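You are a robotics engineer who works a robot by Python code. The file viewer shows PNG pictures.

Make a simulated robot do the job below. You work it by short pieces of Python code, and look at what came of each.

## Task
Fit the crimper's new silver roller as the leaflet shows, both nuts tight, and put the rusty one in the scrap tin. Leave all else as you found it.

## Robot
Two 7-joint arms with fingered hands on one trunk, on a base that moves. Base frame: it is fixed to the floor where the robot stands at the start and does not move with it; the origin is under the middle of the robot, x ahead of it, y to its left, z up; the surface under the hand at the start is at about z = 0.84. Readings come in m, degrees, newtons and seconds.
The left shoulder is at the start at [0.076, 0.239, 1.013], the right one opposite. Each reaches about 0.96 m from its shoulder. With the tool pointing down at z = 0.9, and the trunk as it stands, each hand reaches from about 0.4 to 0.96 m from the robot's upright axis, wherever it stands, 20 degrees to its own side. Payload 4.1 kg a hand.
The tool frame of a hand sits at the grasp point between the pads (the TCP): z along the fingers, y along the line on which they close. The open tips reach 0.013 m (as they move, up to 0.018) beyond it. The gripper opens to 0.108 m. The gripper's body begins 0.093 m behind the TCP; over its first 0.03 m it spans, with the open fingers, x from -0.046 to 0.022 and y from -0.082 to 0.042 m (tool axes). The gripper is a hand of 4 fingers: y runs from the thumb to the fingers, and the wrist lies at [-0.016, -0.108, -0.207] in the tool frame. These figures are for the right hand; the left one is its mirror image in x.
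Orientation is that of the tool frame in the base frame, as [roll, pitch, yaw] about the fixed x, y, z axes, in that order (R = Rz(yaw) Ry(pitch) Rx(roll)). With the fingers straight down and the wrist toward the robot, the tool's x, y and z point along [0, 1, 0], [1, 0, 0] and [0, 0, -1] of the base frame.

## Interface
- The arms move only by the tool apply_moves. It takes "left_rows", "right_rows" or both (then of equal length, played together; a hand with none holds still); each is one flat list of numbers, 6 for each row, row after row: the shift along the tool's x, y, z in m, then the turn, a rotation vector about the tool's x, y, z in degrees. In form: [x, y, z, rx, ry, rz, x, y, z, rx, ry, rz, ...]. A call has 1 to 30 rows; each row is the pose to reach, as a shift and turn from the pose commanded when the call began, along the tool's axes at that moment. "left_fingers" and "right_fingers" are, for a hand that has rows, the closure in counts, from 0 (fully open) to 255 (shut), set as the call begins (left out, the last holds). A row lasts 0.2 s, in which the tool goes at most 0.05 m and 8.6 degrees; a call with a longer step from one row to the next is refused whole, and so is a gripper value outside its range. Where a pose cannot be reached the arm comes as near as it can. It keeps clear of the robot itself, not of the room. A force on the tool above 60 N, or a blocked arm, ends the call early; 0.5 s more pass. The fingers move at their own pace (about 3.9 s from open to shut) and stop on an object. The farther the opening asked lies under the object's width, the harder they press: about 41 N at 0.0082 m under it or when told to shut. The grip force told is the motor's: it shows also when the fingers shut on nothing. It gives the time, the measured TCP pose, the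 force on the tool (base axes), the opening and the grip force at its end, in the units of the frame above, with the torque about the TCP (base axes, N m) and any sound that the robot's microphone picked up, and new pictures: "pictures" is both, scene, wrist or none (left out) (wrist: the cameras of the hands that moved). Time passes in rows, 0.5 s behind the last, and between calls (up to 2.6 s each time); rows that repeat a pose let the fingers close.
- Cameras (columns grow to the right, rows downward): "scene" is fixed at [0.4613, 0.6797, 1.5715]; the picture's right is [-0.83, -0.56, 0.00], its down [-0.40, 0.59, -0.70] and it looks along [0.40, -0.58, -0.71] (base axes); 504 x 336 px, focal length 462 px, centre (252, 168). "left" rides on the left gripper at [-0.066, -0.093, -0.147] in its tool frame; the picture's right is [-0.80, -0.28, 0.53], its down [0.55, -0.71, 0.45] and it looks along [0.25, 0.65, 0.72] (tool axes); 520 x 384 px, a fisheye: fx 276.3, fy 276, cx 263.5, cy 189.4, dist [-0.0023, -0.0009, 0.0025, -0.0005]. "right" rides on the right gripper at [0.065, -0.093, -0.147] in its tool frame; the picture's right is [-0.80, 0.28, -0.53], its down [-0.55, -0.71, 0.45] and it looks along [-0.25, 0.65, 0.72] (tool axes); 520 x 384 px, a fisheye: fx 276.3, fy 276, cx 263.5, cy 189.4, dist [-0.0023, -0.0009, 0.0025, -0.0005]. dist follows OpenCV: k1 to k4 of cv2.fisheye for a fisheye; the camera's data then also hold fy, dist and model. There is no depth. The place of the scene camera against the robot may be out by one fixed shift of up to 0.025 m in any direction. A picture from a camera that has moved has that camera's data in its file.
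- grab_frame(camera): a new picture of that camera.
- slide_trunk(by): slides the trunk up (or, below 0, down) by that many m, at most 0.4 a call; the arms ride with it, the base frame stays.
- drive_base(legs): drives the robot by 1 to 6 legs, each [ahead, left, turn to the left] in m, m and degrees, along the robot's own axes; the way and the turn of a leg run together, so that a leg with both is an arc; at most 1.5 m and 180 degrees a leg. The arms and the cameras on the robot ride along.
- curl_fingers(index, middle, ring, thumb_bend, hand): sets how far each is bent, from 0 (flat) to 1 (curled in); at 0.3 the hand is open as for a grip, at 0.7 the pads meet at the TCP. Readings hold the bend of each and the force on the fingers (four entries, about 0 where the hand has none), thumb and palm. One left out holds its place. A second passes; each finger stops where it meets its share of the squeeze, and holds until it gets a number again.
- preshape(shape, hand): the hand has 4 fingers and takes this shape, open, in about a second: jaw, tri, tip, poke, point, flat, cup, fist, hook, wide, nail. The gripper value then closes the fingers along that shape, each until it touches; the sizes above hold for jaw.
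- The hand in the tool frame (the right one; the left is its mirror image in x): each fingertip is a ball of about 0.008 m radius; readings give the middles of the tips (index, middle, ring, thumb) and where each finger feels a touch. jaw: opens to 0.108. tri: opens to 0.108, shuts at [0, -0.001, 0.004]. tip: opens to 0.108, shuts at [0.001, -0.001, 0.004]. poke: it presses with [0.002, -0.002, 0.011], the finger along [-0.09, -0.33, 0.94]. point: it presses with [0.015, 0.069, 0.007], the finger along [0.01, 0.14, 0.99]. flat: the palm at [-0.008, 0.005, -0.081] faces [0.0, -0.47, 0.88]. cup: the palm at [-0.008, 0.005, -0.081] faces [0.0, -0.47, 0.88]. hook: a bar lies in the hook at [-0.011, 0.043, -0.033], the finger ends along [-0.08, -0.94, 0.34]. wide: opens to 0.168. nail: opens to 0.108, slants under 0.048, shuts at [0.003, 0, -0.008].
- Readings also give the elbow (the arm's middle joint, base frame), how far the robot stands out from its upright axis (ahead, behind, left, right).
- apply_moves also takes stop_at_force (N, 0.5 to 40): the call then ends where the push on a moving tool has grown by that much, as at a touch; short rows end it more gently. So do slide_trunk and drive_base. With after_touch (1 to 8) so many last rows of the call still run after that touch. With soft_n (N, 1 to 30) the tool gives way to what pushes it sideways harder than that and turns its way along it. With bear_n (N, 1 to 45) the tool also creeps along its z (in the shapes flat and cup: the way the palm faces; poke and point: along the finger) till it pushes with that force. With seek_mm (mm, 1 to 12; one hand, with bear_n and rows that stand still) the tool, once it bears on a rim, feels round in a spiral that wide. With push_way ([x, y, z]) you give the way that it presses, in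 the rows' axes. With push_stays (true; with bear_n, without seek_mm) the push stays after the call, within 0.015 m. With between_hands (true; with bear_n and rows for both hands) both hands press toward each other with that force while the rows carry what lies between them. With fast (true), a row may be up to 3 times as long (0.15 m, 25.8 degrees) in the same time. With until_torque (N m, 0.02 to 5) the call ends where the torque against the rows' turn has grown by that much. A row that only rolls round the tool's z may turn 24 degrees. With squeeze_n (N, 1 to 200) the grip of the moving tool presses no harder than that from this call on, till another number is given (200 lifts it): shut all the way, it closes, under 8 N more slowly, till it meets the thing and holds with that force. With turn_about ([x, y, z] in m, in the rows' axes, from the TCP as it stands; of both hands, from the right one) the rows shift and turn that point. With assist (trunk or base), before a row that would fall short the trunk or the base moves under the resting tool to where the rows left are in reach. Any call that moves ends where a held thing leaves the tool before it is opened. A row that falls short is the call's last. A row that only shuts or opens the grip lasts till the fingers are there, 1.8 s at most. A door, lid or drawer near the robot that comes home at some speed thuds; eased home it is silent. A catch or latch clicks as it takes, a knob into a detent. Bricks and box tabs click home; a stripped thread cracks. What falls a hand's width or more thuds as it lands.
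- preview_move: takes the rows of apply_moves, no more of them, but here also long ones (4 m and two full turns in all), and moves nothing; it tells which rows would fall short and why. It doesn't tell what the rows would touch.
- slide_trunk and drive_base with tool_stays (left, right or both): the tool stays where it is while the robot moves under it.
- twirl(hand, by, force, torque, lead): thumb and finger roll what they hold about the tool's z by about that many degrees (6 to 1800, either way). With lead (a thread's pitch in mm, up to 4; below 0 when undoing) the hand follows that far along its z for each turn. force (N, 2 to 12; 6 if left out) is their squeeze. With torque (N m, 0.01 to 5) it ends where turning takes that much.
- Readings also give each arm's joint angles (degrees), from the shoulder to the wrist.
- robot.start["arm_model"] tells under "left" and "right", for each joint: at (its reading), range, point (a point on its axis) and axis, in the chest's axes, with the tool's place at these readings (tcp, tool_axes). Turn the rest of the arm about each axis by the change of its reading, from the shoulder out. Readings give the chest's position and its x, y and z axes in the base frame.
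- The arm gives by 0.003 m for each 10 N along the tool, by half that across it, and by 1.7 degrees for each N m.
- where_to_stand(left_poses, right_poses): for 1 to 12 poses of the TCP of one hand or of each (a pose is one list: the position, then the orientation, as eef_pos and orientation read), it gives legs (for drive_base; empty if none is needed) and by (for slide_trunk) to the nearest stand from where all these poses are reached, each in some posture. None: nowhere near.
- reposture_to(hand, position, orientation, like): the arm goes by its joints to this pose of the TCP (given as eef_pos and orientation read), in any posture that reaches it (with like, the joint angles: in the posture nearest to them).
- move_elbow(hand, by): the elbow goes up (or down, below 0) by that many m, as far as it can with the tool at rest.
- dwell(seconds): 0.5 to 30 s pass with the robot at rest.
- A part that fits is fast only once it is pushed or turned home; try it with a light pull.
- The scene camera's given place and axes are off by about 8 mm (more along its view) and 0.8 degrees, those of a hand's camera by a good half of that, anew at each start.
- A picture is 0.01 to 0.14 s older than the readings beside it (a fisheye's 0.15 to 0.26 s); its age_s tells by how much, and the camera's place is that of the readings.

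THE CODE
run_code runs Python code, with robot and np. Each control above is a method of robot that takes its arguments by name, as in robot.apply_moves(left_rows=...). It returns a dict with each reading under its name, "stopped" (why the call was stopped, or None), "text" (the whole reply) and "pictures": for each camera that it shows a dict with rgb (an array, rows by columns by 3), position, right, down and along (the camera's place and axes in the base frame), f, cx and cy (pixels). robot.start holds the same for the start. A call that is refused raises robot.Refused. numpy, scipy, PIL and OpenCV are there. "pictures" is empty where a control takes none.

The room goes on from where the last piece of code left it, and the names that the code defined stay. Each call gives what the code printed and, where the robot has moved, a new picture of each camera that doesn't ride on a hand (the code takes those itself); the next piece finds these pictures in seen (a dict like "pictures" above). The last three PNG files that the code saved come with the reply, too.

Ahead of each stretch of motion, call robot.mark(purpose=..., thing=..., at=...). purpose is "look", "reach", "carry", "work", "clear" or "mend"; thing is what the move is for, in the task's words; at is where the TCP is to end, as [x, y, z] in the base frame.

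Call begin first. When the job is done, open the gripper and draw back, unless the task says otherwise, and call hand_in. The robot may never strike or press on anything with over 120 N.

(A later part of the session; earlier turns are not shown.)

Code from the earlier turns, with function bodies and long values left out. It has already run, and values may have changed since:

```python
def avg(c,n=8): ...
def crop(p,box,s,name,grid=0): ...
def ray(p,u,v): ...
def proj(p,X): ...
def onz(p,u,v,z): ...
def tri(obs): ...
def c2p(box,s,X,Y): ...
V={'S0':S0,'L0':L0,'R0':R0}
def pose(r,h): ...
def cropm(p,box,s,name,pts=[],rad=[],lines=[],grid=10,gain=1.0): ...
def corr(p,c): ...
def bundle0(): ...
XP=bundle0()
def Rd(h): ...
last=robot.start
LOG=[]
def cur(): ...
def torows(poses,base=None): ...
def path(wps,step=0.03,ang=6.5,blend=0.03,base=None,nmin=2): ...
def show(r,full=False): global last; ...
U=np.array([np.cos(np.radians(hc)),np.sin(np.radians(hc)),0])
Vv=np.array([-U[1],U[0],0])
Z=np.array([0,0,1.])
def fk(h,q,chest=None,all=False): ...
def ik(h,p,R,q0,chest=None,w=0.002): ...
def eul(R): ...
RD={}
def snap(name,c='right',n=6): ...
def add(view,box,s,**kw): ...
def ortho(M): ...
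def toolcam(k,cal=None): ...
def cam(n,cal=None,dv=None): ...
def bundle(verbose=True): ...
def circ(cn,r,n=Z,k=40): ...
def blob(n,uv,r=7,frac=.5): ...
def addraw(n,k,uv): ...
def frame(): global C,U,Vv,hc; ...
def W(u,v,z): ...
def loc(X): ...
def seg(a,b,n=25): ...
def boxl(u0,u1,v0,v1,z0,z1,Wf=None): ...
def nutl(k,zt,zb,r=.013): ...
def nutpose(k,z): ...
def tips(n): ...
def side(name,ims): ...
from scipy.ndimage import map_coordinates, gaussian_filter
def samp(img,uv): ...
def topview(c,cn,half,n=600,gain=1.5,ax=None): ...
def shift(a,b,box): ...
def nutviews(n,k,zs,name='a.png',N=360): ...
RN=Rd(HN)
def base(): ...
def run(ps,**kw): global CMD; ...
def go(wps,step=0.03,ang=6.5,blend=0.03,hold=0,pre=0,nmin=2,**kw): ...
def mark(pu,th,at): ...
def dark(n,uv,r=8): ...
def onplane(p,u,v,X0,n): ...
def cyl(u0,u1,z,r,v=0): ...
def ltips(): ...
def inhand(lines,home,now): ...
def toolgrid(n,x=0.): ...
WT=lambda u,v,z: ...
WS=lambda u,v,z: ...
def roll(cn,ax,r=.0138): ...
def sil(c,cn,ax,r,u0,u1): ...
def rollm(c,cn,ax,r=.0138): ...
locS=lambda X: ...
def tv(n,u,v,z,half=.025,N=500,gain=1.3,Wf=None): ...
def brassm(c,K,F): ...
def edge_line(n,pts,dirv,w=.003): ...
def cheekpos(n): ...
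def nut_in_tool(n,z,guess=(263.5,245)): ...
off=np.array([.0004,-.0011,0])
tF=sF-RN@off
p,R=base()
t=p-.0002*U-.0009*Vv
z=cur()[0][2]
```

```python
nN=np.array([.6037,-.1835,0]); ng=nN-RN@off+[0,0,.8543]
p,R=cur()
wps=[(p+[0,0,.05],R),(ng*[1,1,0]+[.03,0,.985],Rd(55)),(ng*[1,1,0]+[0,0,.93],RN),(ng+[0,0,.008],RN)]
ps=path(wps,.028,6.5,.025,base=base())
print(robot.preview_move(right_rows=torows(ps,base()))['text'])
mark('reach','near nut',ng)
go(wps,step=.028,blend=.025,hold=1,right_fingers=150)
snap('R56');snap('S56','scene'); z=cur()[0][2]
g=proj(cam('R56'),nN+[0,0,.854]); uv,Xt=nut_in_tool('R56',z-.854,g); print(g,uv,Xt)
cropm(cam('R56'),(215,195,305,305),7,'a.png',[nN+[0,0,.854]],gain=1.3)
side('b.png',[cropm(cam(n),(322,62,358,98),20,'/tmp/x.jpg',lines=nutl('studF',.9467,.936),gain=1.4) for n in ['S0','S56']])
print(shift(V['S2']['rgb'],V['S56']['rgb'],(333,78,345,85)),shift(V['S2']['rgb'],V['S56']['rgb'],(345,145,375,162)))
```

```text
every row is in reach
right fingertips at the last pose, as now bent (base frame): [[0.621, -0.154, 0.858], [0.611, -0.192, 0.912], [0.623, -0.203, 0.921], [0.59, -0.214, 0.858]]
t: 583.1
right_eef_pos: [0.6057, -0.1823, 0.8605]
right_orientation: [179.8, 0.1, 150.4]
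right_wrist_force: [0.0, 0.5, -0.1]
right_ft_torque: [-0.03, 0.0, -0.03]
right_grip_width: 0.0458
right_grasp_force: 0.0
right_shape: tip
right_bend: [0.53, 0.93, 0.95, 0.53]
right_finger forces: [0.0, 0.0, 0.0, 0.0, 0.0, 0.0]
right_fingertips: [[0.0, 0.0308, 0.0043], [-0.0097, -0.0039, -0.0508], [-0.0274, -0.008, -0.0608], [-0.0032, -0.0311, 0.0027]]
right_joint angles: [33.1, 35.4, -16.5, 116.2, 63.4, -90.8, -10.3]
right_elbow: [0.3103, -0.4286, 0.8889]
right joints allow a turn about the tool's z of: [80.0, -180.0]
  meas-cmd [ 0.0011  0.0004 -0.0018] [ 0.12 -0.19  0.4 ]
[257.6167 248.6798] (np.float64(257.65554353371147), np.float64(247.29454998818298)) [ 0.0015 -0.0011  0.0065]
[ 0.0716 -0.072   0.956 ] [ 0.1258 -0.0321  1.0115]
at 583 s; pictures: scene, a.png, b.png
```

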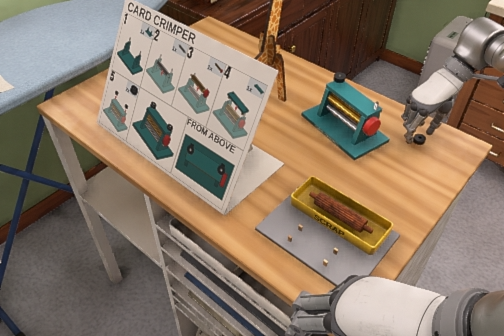

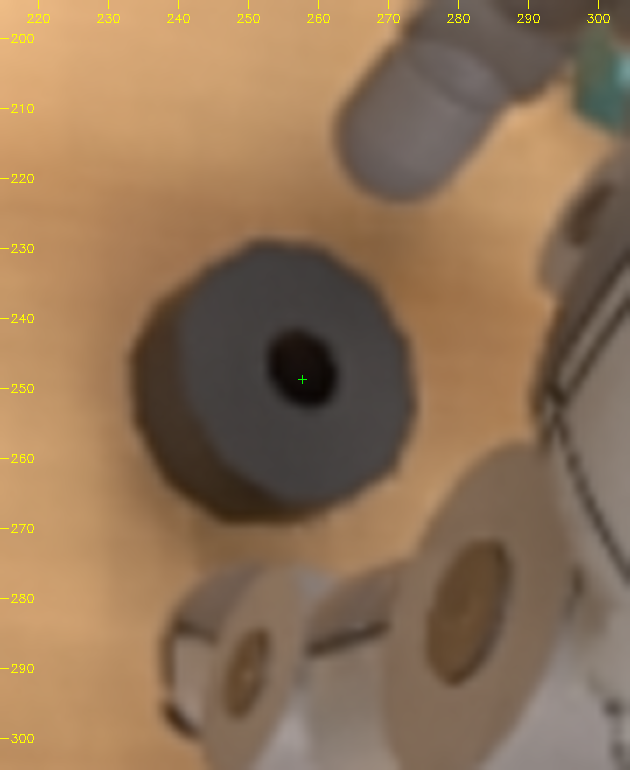

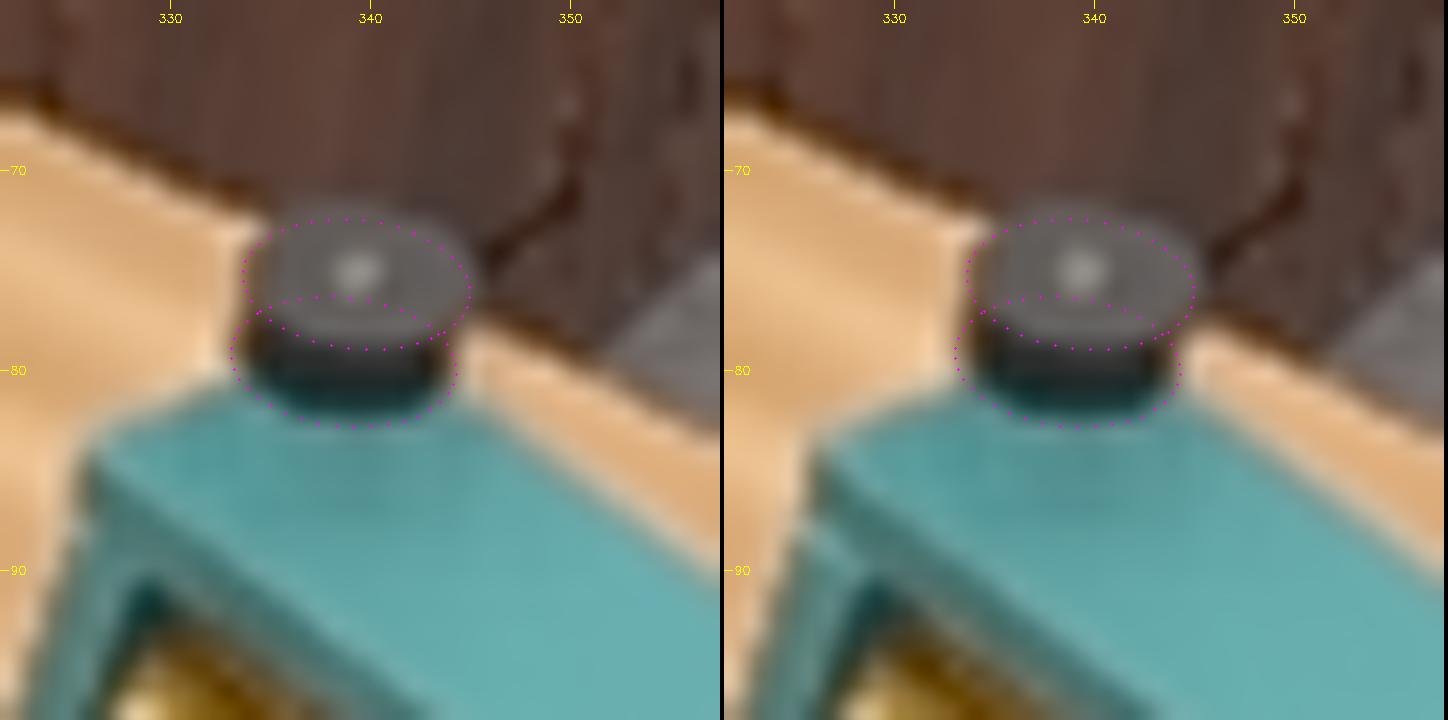

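```python
p,R=base(); t=p+R@np.array([.001,-.0002,.0058])
run([(t,R),(t,R)],right_fingers=170)
snap('R57'); uv,Xt=nut_in_tool('R57',cur()[0][2]-.854); print(uv,Xt)
if abs(cur()[0][2]-.8543)<.0013 and np.abs(Xt[:2]-off[:2]).max()<.0015:
    run([(t,R)]*3,right_fingers=255,squeeze_n=8)
    snap('R58'); zn=cur()[0][2]-.854; uv,Xt=nut_in_tool('R58',zn); print(uv,Xt)
    if last['right_grip_width']>.02 and last['right_grasp_force']>6:
        sN=np.r_[XP['studN'][:2],0]+[.0001,-.0007,0]; tN=sN-RN@(Xt*[1,1,0]); print(tN)
        mark('carry','near nut',tN+[0,0,.951])
        go([(t+[0,0,.025],R),(np.r_[t[:2],.985],R),(tN+[-.025,-.015,.992],R),(tN+[0,0,.99],R),(tN+[0,0,.973],R)],blend=.03,step=.026,hold=2)
        snap('R59');snap('S59','scene'); z=cur()[0][2]; print(loc(cur()[0]),nut_in_tool('R59',zn))
        cropm(cam('R59'),(205,205,305,300),8,'a.png',lines=[circ(np.r_[XP['studN'][:2],zz],.004,Z,20) for zz in (.932,.946)],gain=1.4)
        side('b.png',[tv('R59',-.06,-.02,z-zn),tv('R59',-.06,-.02,.932),tv('R59',.06,-.02,.948)])
```

```text
t: 584.0
right_eef_pos: [0.6038, -0.1841, 0.8548]
right_orientation: [179.8, 0.1, 150.4]
right_wrist_force: [-0.5, -0.2, -0.5]
right_ft_torque: [0.0, 0.02, -0.02]
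right_grip_width: 0.0372
right_grasp_force: 0.1
right_shape: tip
right_bend: [0.56, 0.93, 0.95, 0.57]
right_finger forces: [0.0, 0.0, 0.1, 0.0, 0.0, 0.0]
right_fingertips: [[0.0003, 0.0258, 0.0042], [-0.0103, -0.0034, -0.0517], [-0.0274, -0.0071, -0.0598], [-0.0016, -0.0267, 0.0034]]
right_joint angles: [32.4, 35.4, -16.7, 116.3, 63.0, -90.3, -10.6]
right_elbow: [0.3032, -0.4304, 0.8865]
right joints allow a turn about the tool's z of: [80.0, -180.0]
  meas-cmd [ 0.0002 -0.0017 -0.0017] [ 0.12 -0.19  0.4 ]
(np.float64(263.23093690198556), np.float64(244.76097277682)) [ 0.0007 -0.0006  0.0008]
t: 585.9
right_eef_pos: [0.604, -0.184, 0.8549]
right_orientation: [179.8, 0.1, 150.4]
right_wrist_force: [0.2, 0.5, 0.9]
right_mean force: [-0.12, 0.15, -0.04]
right_ft_torque: [-0.01, 0.02, 0.0]
right_grip_width: 0.0254
right_grasp_force: 7.8
right_shape: tip
right_bend: [0.6, 0.99, 1.0, 0.61]
right_finger forces: [6.5, 0.0, 0.1, 0.0, 6.6, 0.0]
right_fingertips: [[-0.0003, 0.0203, 0.0037], [-0.0095, -0.0036, -0.0604], [-0.0266, -0.0055, -0.069], [-0.0008, -0.0181, 0.0028]]
right_touch: [[0.0003, 0.0152, 0.0042], -, -, [-0.0009, -0.0118, 0.003]]
right_joint angles: [32.5, 35.3, -16.7, 116.3, 63.0, -90.3, -10.6]
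right_elbow: [0.3032, -0.4304, 0.8865]
right joints allow a turn about the tool's z of: [80.0, -180.0]
  meas-cmd [ 0.0004 -0.0016 -0.0016] [ 0.12 -0.19  0.4 ]
(np.float64(264.52065053111465), np.float64(242.64398084310406)) [0.0003 0.0015 0.0009]
[ 0.7031 -0.1266  0.    ]
t: 589.2
right_eef_pos: [0.7034, -0.125, 0.9732]
right_orientation: [179.8, 0.1, 150.4]
right_wrist_force: [-0.3, -0.4, -0.3]
right_mean force: [-0.02, -0.03, -0.38]
right_ft_torque: [0.02, -0.01, 0.01]
right_grip_width: 0.0259
right_grasp_force: 8.1
right_shape: tip
right_bend: [0.61, 1.0, 1.0, 0.61]
right_finger forces: [6.6, 0.1, 0.1, 0.1, 6.6, 0.0]
right_fingertips: [[0.001, 0.0202, 0.0042], [-0.0092, -0.0021, -0.0637], [-0.027, -0.0054, -0.0708], [-0.001, -0.0186, 0.0031]]
right_touch: [[0.0007, 0.0137, 0.0039], -, -, [-0.0012, -0.0127, 0.003]]
right_joint angles: [56.5, 33.3, -22.5, 96.8, 69.0, -91.1, -7.9]
right_elbow: [0.4158, -0.3827, 0.9952]
right joints allow a turn about the tool's z of: [210.0, -90.0]
  meas-cmd [0.0003 0.0016 0.0002] [ 0.12 -0.19  0.4 ]
[-0.0598 -0.0216  0.9732] ((np.float64(264.4740566049547), np.float64(243.12530474990857)), array([0.0002, 0.0011, 0.0009]))
at 589 s; pictures: scene, a.png, b.png
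```

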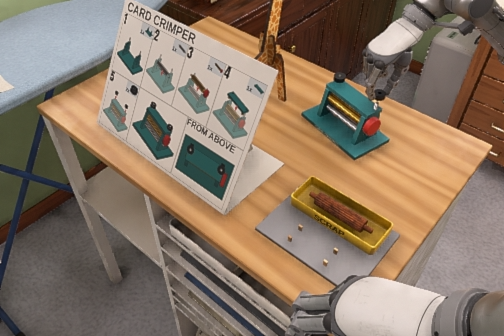

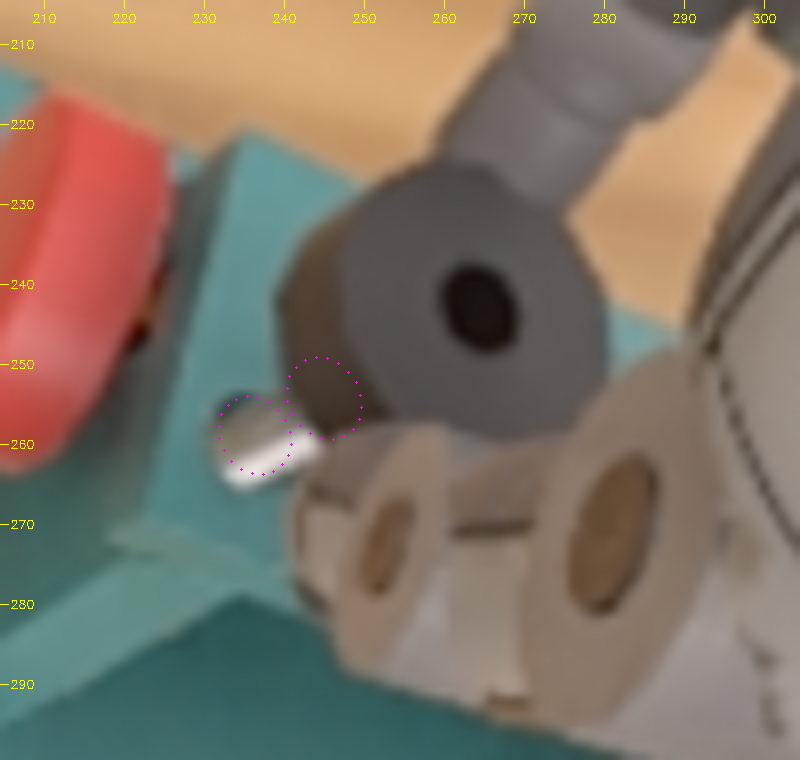

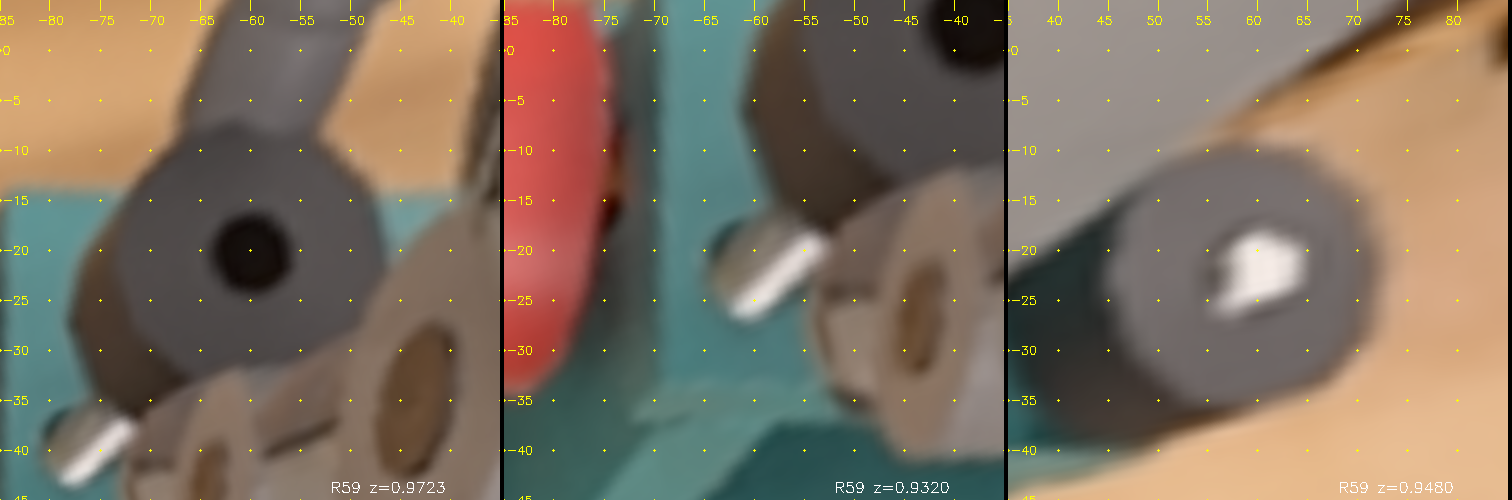

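```python
p,R=base(); t=p-.0003*U-.0016*Vv
run([(np.r_[t[:2],z],R) for z in [.970,.967,.9645,.9625,.9605,.9585,.9565,.9545,.953,.952,.951,.951]],stop_at_force=5)
snap('R60');snap('S60','scene'); z=cur()[0][2]; print(loc(cur()[0]))
side('a.png',[cropm(cam('R60'),(215,205,305,300),8,'/tmp/x.jpg',gain=1.4),cropm(cam('S60'),(345,70,405,130),12,'/tmp/x.jpg',gain=1.4)])
side('b.png',[tv('R60',-.06,-.02,.948),tv('R53',.06,-.02,.948)])
```

```text
t: 591.0
right_eef_pos: [0.7007, -0.1285, 0.9631]
right_orientation: [179.7, 0.1, 150.4]
right_wrist_force: [0.3, 0.6, 1.5]
right_ft_torque: [-0.02, 0.0, 0.01]
right_grip_width: 0.0257
right_grasp_force: 8.0
right_shape: tip
right_bend: [0.61, 1.0, 1.0, 0.62]
right_finger forces: [7.6, 0.0, 0.0, 0.0, 7.1, 0.0]
right_fingertips: [[0.0, 0.0184, 0.0034], [-0.0092, -0.0021, -0.0637], [-0.027, -0.0054, -0.0708], [-0.001, -0.0186, 0.0031]]
right_touch: [[0.0001, 0.0143, 0.0037], -, -, [-0.0011, -0.0127, 0.0035]]
right_joint angles: [55.2, 33.5, -22.7, 97.3, 68.6, -90.4, -8.4]
right_elbow: [0.4092, -0.3862, 0.9876]
right joints allow a turn about the tool's z of: [210.0, -100.0]
stopped in row 7 (right hand): the force on the tool changed by as much as was asked; the commanded pose now lies on the row's line, as far along as the tool got
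[-0.0611 -0.0258  0.9631]
at 591 s; pictures: scene, a.png, b.png
```

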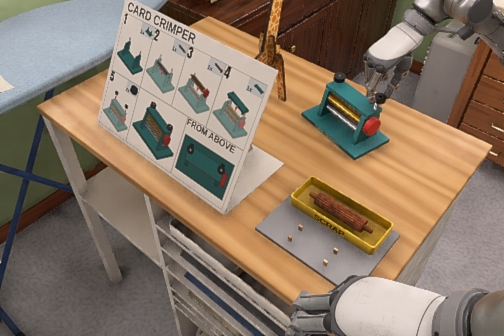

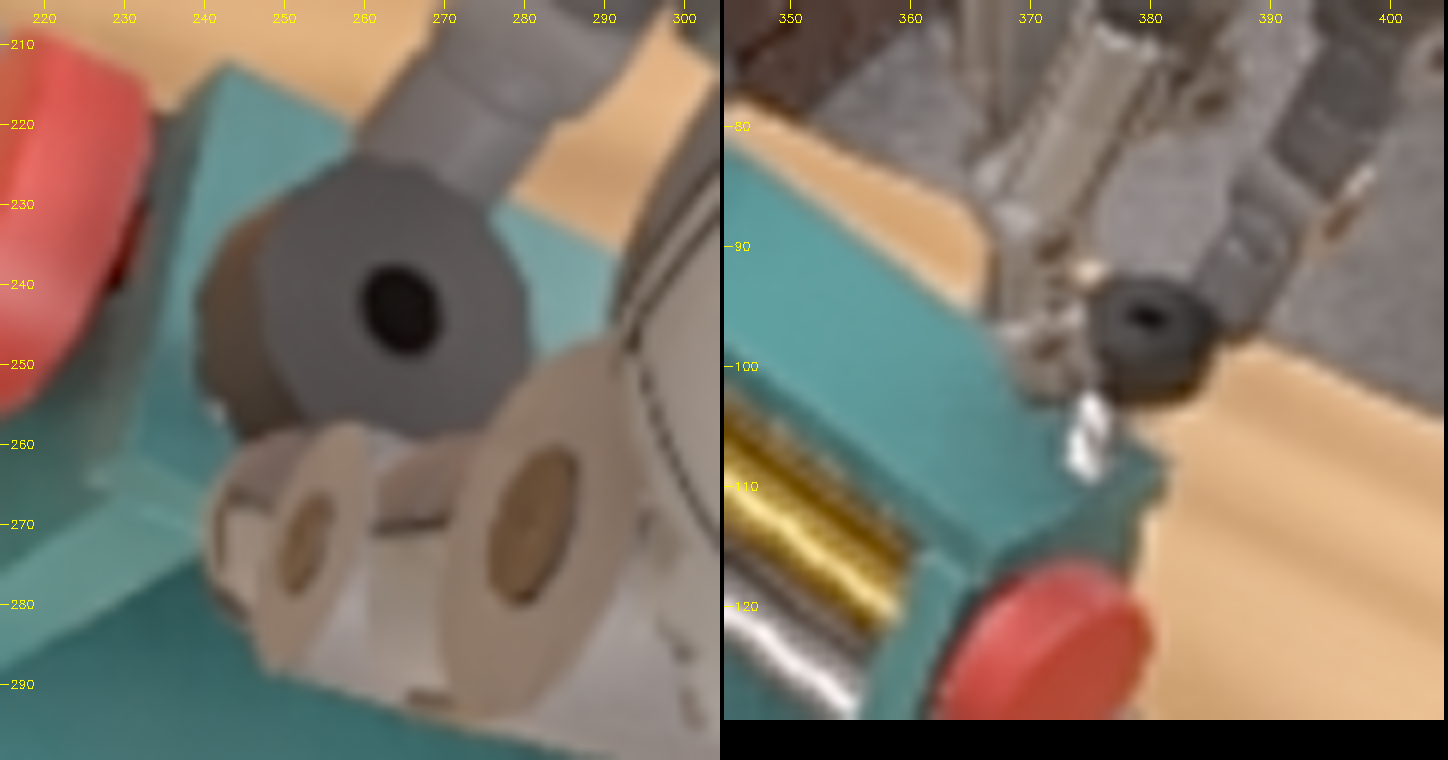

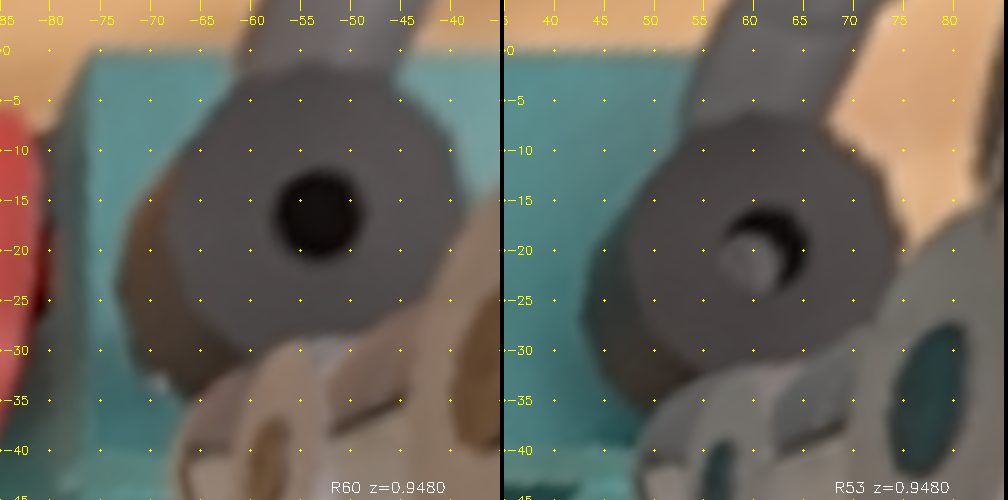

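```python
def edge_lum(n,pts,dirv,w=.003):
    c=cam(n); out=[]; s=np.linspace(-w,w,61)
    for X in pts:
        pr=samp(c['rgb'],proj(c,X+s[:,None]*dirv)); f=gaussian_filter(pr[:,1]+pr[:,2],2); g=np.abs(np.gradient(f)); g=np.clip(g-.5*g.max(),0,None); out.append((g*s).sum()/g.sum())
    return np.array(out)
def capoff(n):
    v=np.median(edge_line(n,[W(u,.011,.932) for u in np.linspace(-.066,-.058,8)],Vv,.003))
    u=np.median(edge_lum(n,[W(-.0685,v_,.932) for v_ in np.linspace(-.028,.006,14)],U,.0025))
    return np.array([u,v])
def nutoff(n):
    t,R=pose(RD[n],'right'); Xt=nut_in_tool(n,zn)[1]; h=loc(t+R@Xt)[:2]
    stud=np.array([-.0603,-.0222])+capoff(n)-capoff('R59'); return h-stud
for n in ['R59','R60']: print(n,capoff(n),nutoff(n))
side('b.png',[tv('R59',-.06,-.01,.932,.03),tv('R60',-.06,-.01,.932,.03),tv('R60',-.06,-.02,.9622)])
```

```text
R59 [-0.0008 -0.0001] [0.0004 0.0018]
R60 [-0.0012 -0.0001] [-0.0003 -0.0026]
at 591 s; pictures: b.png
```

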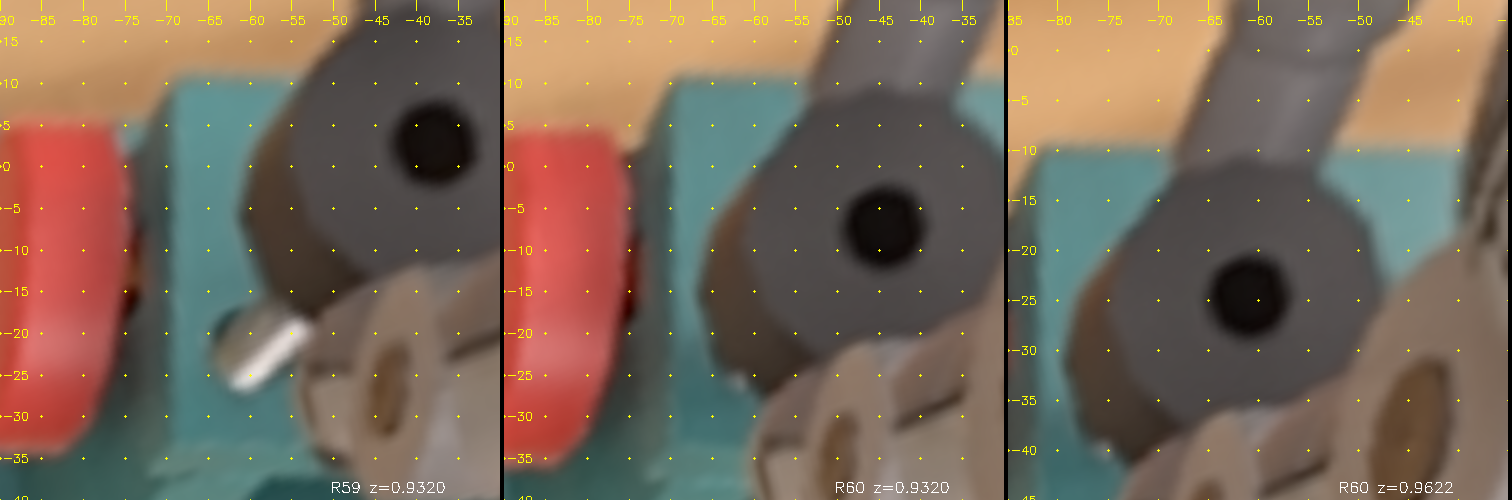

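```python
mark('mend','near nut',tN+[0,0,.951])
p,R=cur(); t=p+.0002*U+.0016*Vv+[0,0,.001]
run([(t,R),(t,R)])
snap('R61'); print(loc(cur()[0]),capoff('R61'),nutoff('R61'))
```

```text
t: 591.9
right_eef_pos: [0.7027, -0.127, 0.9633]
right_orientation: [179.8, 0.1, 150.4]
right_wrist_force: [-0.1, -0.8, 1.8]
right_ft_torque: [0.01, 0.02, 0.02]
right_grip_width: 0.0247
right_grasp_force: 8.0
right_shape: tip
right_bend: [0.61, 1.0, 1.0, 0.62]
right_finger forces: [6.6, 0.0, 0.1, 0.1, 7.1, 0.0]
right_fingertips: [[0.0013, 0.0192, 0.0034], [-0.0092, -0.0021, -0.0637], [-0.027, -0.0054, -0.0708], [-0.001, -0.0186, 0.0031]]
right_touch: [[0.001, 0.013, 0.004], -, -, [-0.0013, -0.0128, 0.0024]]
right_joint angles: [55.4, 33.4, -22.8, 97.1, 68.6, -90.4, -8.4]
right_elbow: [0.4088, -0.3826, 0.9889]
right joints allow a turn about the tool's z of: [210.0, -100.0]
  meas-cmd [ 0.0012  0.0001 -0.0008] [-0.09  0.05 -0.  ]
[-0.0597 -0.0237  0.9633] [-0.0006  0.0009] [ 0.     -0.0017]
at 592 s; pictures: scene
```

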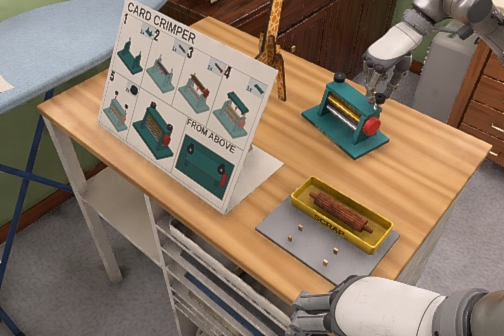

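```python
p,R=base(); t=p+.0011*Vv+[0,0,.001]
run([(t,R),(t,R)])
snap('R62'); e=nutoff('R62'); print(loc(cur()[0]),capoff('R62'),e)
if np.abs(e).max()<.0009:
    mark('carry','near nut',tN+[0,0,.951])
    run([(np.r_[t[:2],z],R) for z in [.963,.961,.959,.957,.955,.953,.952,.9515,.9515]],stop_at_force=5)
    snap('R63');snap('S63','scene'); z=cur()[0][2]; print(loc(cur()[0]),nutoff('R63'))
    side('a.png',[cropm(cam('R63'),(215,205,305,300),8,'/tmp/x.jpg',gain=1.4),cropm(cam('S63'),(345,70,405,130),12,'/tmp/x.jpg',gain=1.4)])
    side('b.png',[tv('R63',-.06,-.02,.948),tv('R53',.06,-.02,.948)])
```

```text
t: 592.8
right_eef_pos: [0.7022, -0.1264, 0.9629]
right_orientation: [179.8, 0.1, 150.4]
right_wrist_force: [0.1, -0.7, 1.0]
right_ft_torque: [0.01, -0.02, -0.01]
right_grip_width: 0.0246
right_grasp_force: 7.5
right_shape: tip
right_bend: [0.61, 1.0, 1.0, 0.62]
right_finger forces: [6.5, 0.0, 0.0, 0.1, 6.7, 0.1]
right_fingertips: [[0.0004, 0.0203, 0.004], [-0.0092, -0.0021, -0.0637], [-0.027, -0.0054, -0.0708], [-0.001, -0.0186, 0.0031]]
right_touch: [[0.002, 0.0138, 0.004], -, -, [-0.0015, -0.0128, 0.0033]]
right_joint angles: [55.4, 33.3, -22.8, 97.2, 68.5, -90.4, -8.2]
right_elbow: [0.4113, -0.3828, 0.9906]
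right joints allow a turn about the tool's z of: [210.0, -90.0]
  meas-cmd [ 0.0003 -0.0003 -0.0022] [-0.09  0.05 -0.  ]
[-0.0604 -0.0233  0.9629] [-0.0009 -0.0004] [-0.0007 -0.0001]
t: 595.1
right_eef_pos: [0.7041, -0.1257, 0.9506]
right_orientation: [179.6, 0.2, 150.4]
right_wrist_force: [3.1, -0.5, 2.2]
right_ft_torque: [0.04, 0.01, -0.02]
right_grip_width: 0.025
right_grasp_force: 7.2
right_shape: tip
right_bend: [0.61, 1.0, 1.0, 0.61]
right_finger forces: [7.2, 0.0, 0.0, 0.0, 6.0, 0.0]
right_fingertips: [[0.0004, 0.0203, 0.004], [-0.0092, -0.0021, -0.0637], [-0.027, -0.0054, -0.0708], [-0.0017, -0.0182, 0.003]]
right_touch: [[0.0007, 0.0145, 0.0043], -, -, [-0.0014, -0.0119, 0.0034]]
right_joint angles: [54.4, 33.1, -23.2, 97.2, 67.8, -89.3, -8.8]
right_elbow: [0.4066, -0.3833, 0.9821]
right joints allow a turn about the tool's z of: [210.0, -100.0]
  meas-cmd [ 0.0022  0.0004 -0.0009] [ 0.04 -0.14  0.  ]
[-0.0589 -0.022   0.9506] [0.0024 0.0023]
at 595 s; pictures: scene, a.png, b.png
```

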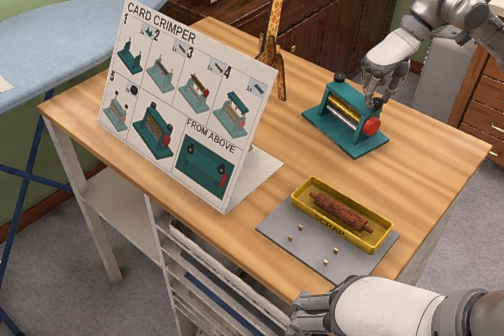

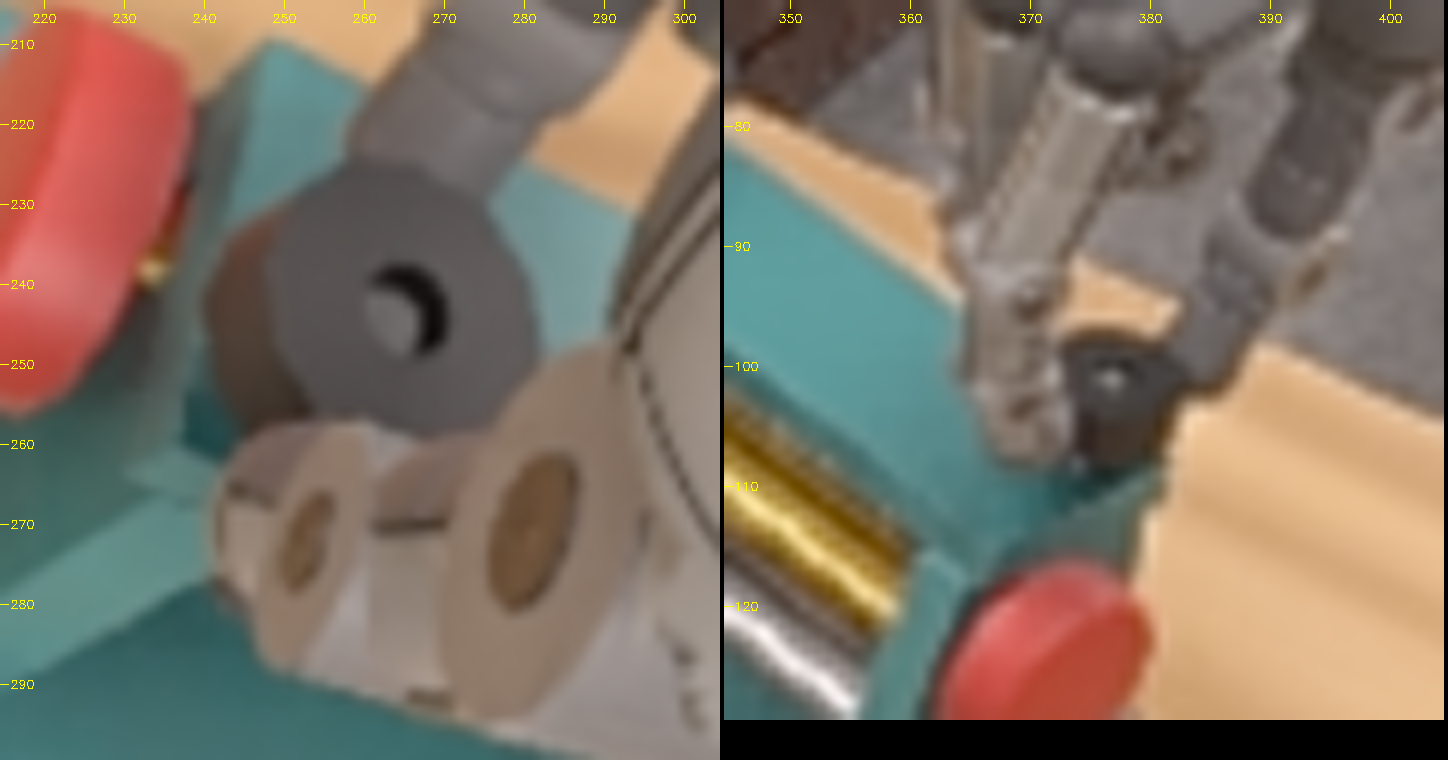

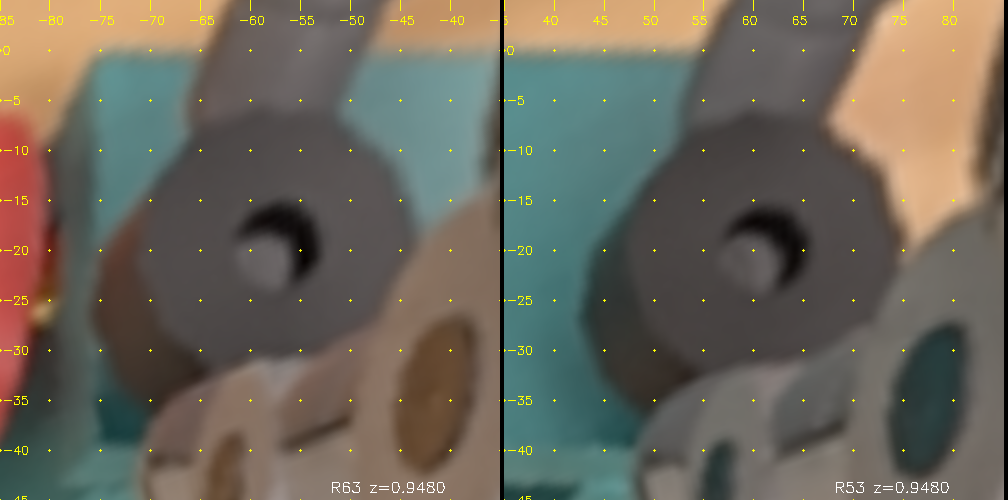

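```python
mark('work','near nut',tN+[0,0,.947])
r=show(robot.twirl(hand='right',by=1620,force=9,torque=0.2,lead=1.0)); CMD=None
snap('R64');snap('S64','scene'); z=cur()[0][2]; print(loc(cur()[0]))
side('b.png',[tv('R64',-.06,-.02,.948),tv('R10',-.06,-.02,.948)])
cropm(cam('R64'),(215,205,305,300),8,'a.png',gain=1.4);
```

```text
t: 656.7
right_eef_pos: [0.7039, -0.1234, 0.9474]
right_orientation: [178.5, -1.2, 94.6]
right_wrist_force: [0.0, 0.3, 0.9]
right_mean force: [0.06, -0.87, 0.44]
right_ft_torque: [-0.04, 0.0, 0.01]
right_grip_width: 0.0356
right_grasp_force: 0.1
right_shape: tip
right_bend: [0.57, 0.94, 0.95, 0.58]
right_finger forces: [0.0, 0.1, 0.1, 0.0, 0.0, 0.1]
right_fingertips: [[0.0014, 0.0246, 0.0042], [-0.0092, -0.0045, -0.0516], [-0.0274, -0.0069, -0.0601], [-0.0021, -0.0251, 0.0024]]
right_joint angles: [54.1, 33.5, -37.0, 107.9, 34.9, -96.1, 53.0]
right_elbow: [0.4033, -0.3789, 0.9768]
fingers rolled: 716.0
strokes: 9
[-0.0599 -0.0199  0.9474]
at 657 s; pictures: scene, b.png, a.png
```

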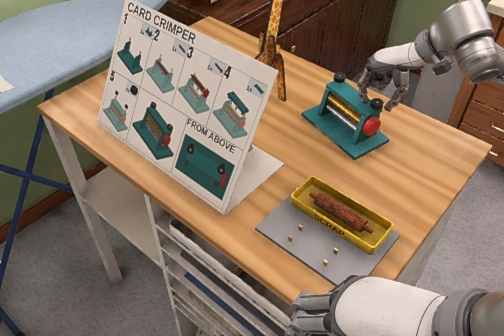

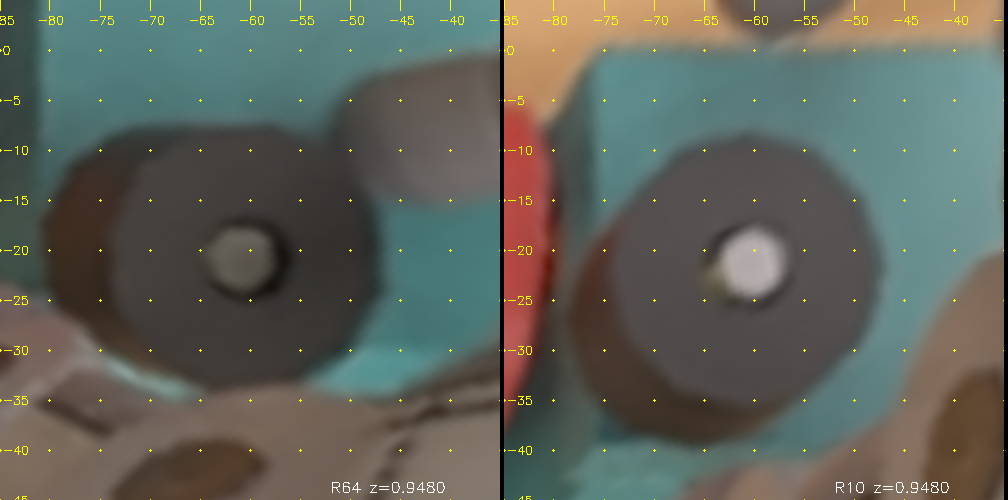

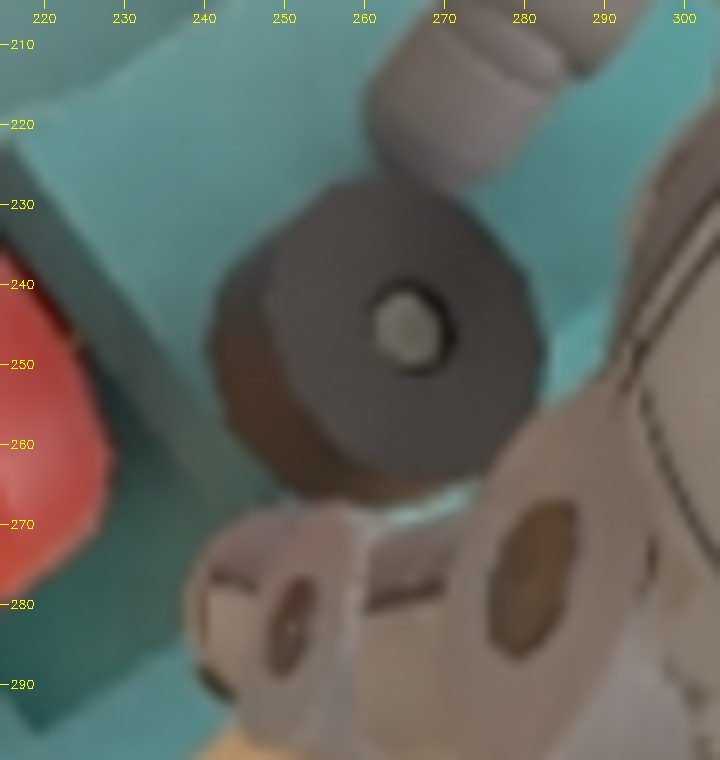

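```python
r=show(robot.twirl(hand='right',by=900,force=10,torque=0.2,lead=0.3)); CMD=None
snap('R65');snap('S65','scene'); z=cur()[0][2]; print(loc(cur()[0]))
side('b.png',[tv('R65',-.06,-.02,.948),tv('R10',-.06,-.02,.948)])
side('a.png',[cropm(cam('R65'),(215,205,305,300),8,'/tmp/x.jpg',gain=1.4),cropm(cam('S65'),(345,70,405,130),12,'/tmp/x.jpg',lines=nutl('studN',.9467,.936),gain=1.4)])
```

```text
t: 724.4
right_eef_pos: [0.702, -0.1269, 0.948]
right_orientation: [179.1, 1.4, 139.1]
right_wrist_force: [0.2, 0.2, -0.7]
right_mean force: [-0.07, 0.18, -0.28]
right_ft_torque: [0.03, -0.01, 0.05]
right_grip_width: 0.0774
right_grasp_force: 0.1
right_shape: tip
right_bend: [0.41, 0.93, 0.95, 0.41]
right_finger forces: [0.0, 0.0, 0.0, 0.0, 0.0, 0.1]
right_fingertips: [[-0.0008, 0.0455, 0.0038], [-0.0091, -0.0045, -0.0506], [-0.0267, -0.0082, -0.0599], [-0.0055, -0.0456, 0.003]]
right_joint angles: [85.4, 59.7, -82.9, 104.8, 82.8, -42.9, 18.6]
right_elbow: [0.3935, -0.4641, 1.198]
fingers rolled: 668.0
strokes: 7
stopped: the twist at the wrist rose to the torque asked for
[-0.0604 -0.0239  0.948 ]
at 724 s; pictures: scene, b.png, a.png
```

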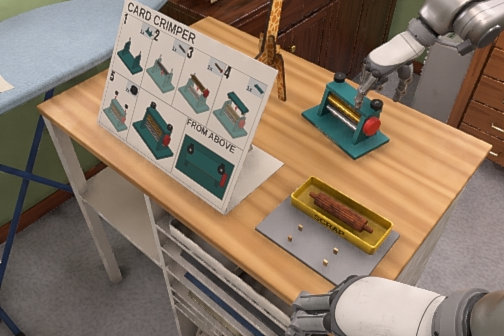

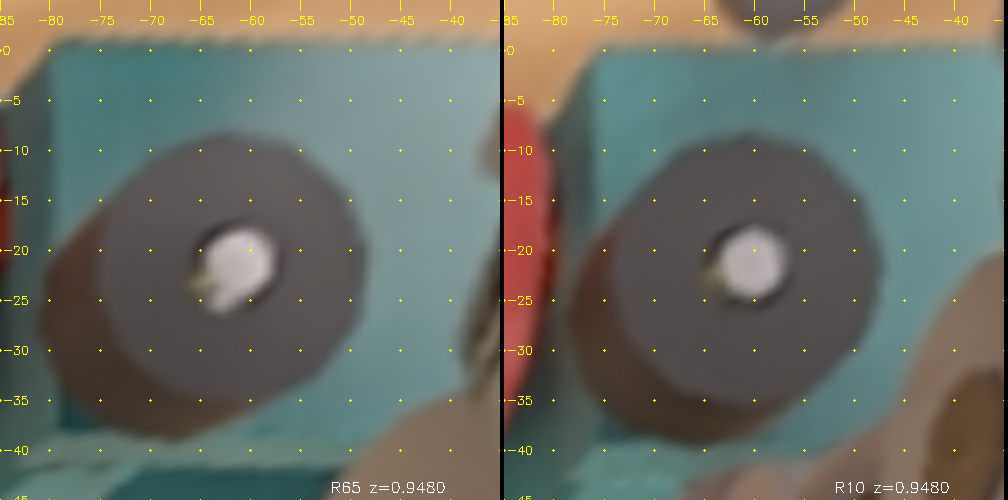

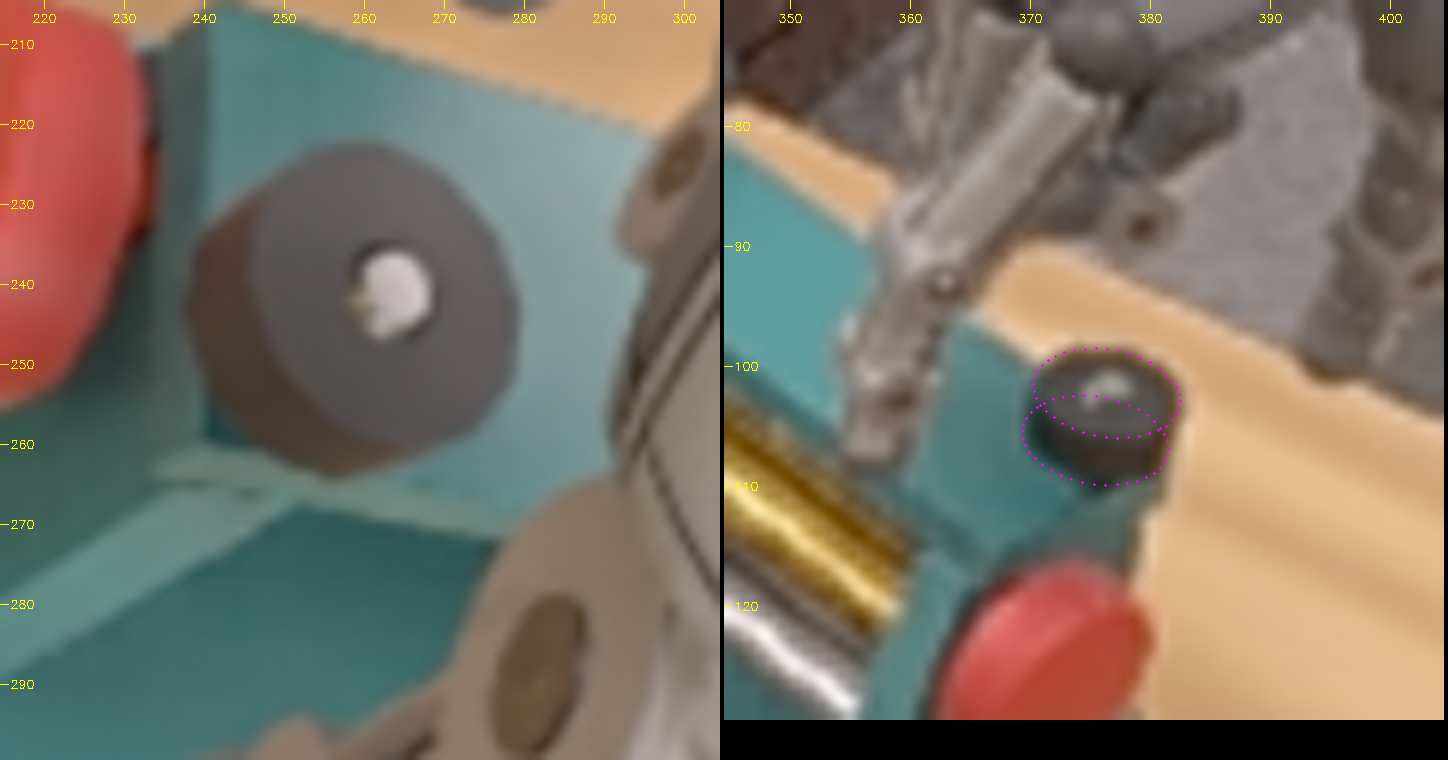

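```python
p,R=cur(); end=np.array([.60,-.18,1.07])
mark('clear','near nut',end)
go([(p+[0,0,.07],R),(end,Rd(42))],blend=.035,right_fingers=0,hold=1)
snap('R66');snap('S66','scene',12);snap('L66','left')
side('a.png',[cropm(cam(n),(298,62,394,165),8,'/tmp/x.jpg',gain=1.2) for n in ['S2','S66']])
crop(V['R66'],(0,0,520,384),3,'b.png')
a=V['S2']['rgb'];b=V['S66']['rgb']
for nm,bx in dict(farnut=(333,76,345,84),nearnut=(369,99,383,111),base=(345,145,375,162),knob=(362,116,380,136),cap=(340,92,366,112),tin=(288,192,300,210),tin2=(378,225,398,250),leaflet=(120,40,240,200),giraffe=(255,10,290,100),mat=(330,275,365,298)).items(): print(nm,shift(a,b,bx))
side('c.png',[cropm(cam(n),(400,0,520,165),6,'/tmp/x.jpg',gain=1.2) for n in ['L1','L66']])
print([l for r in LOG for l in r['text'].split('\n') if any(w in l.lower() for w in ['sound','thud','click','crack'])])
```

```text
t: 726.6
right_eef_pos: [0.6002, -0.1841, 1.0713]
right_orientation: [179.7, 0.1, 132.0]
right_wrist_force: [0.0, -0.6, -0.7]
right_ft_torque: [0.01, 0.02, 0.02]
right_grip_width: 0.1028
right_grasp_force: 0.0
right_shape: tip
right_bend: [0.31, 0.93, 0.95, 0.32]
right_finger forces: [0.0, 0.0, 0.1, 0.0, 0.0, 0.0]
right_fingertips: [[0.0007, 0.059, 0.0044], [-0.0091, -0.0045, -0.0506], [-0.0267, -0.0082, -0.0599], [-0.0072, -0.0599, 0.0018]]
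right_joint angles: [94.4, 78.2, -77.4, 124.2, 90.8, -53.0, 29.6]
right_elbow: [0.3031, -0.5304, 1.2691]
right joints allow a turn about the tool's z of: [180.0, -190.0]
  meas-cmd [ 0.0002 -0.0041  0.0013] [ 0.13 -0.29  0.  ]
farnut [ 0.085  -0.1023  0.9782]
nearnut [ 0.0896 -0.0798  0.9598]
base [ 0.099  -0.0534  0.9979]
knob [0.2112 0.1538 1.0008]
cap [ 0.0551 -0.0597  0.97  ]
tin [ 0.059  -0.0503  1.0017]
tin2 [ 0.0742 -0.1115  1.0039]
leaflet [ 0.0008 -0.0008  0.9999]
giraffe [ 0.0024 -0.0097  0.9972]
mat [ 0.1797 -0.0311  0.9844]
[]
at 727 s; pictures: scene, a.png, b.png, c.png
```

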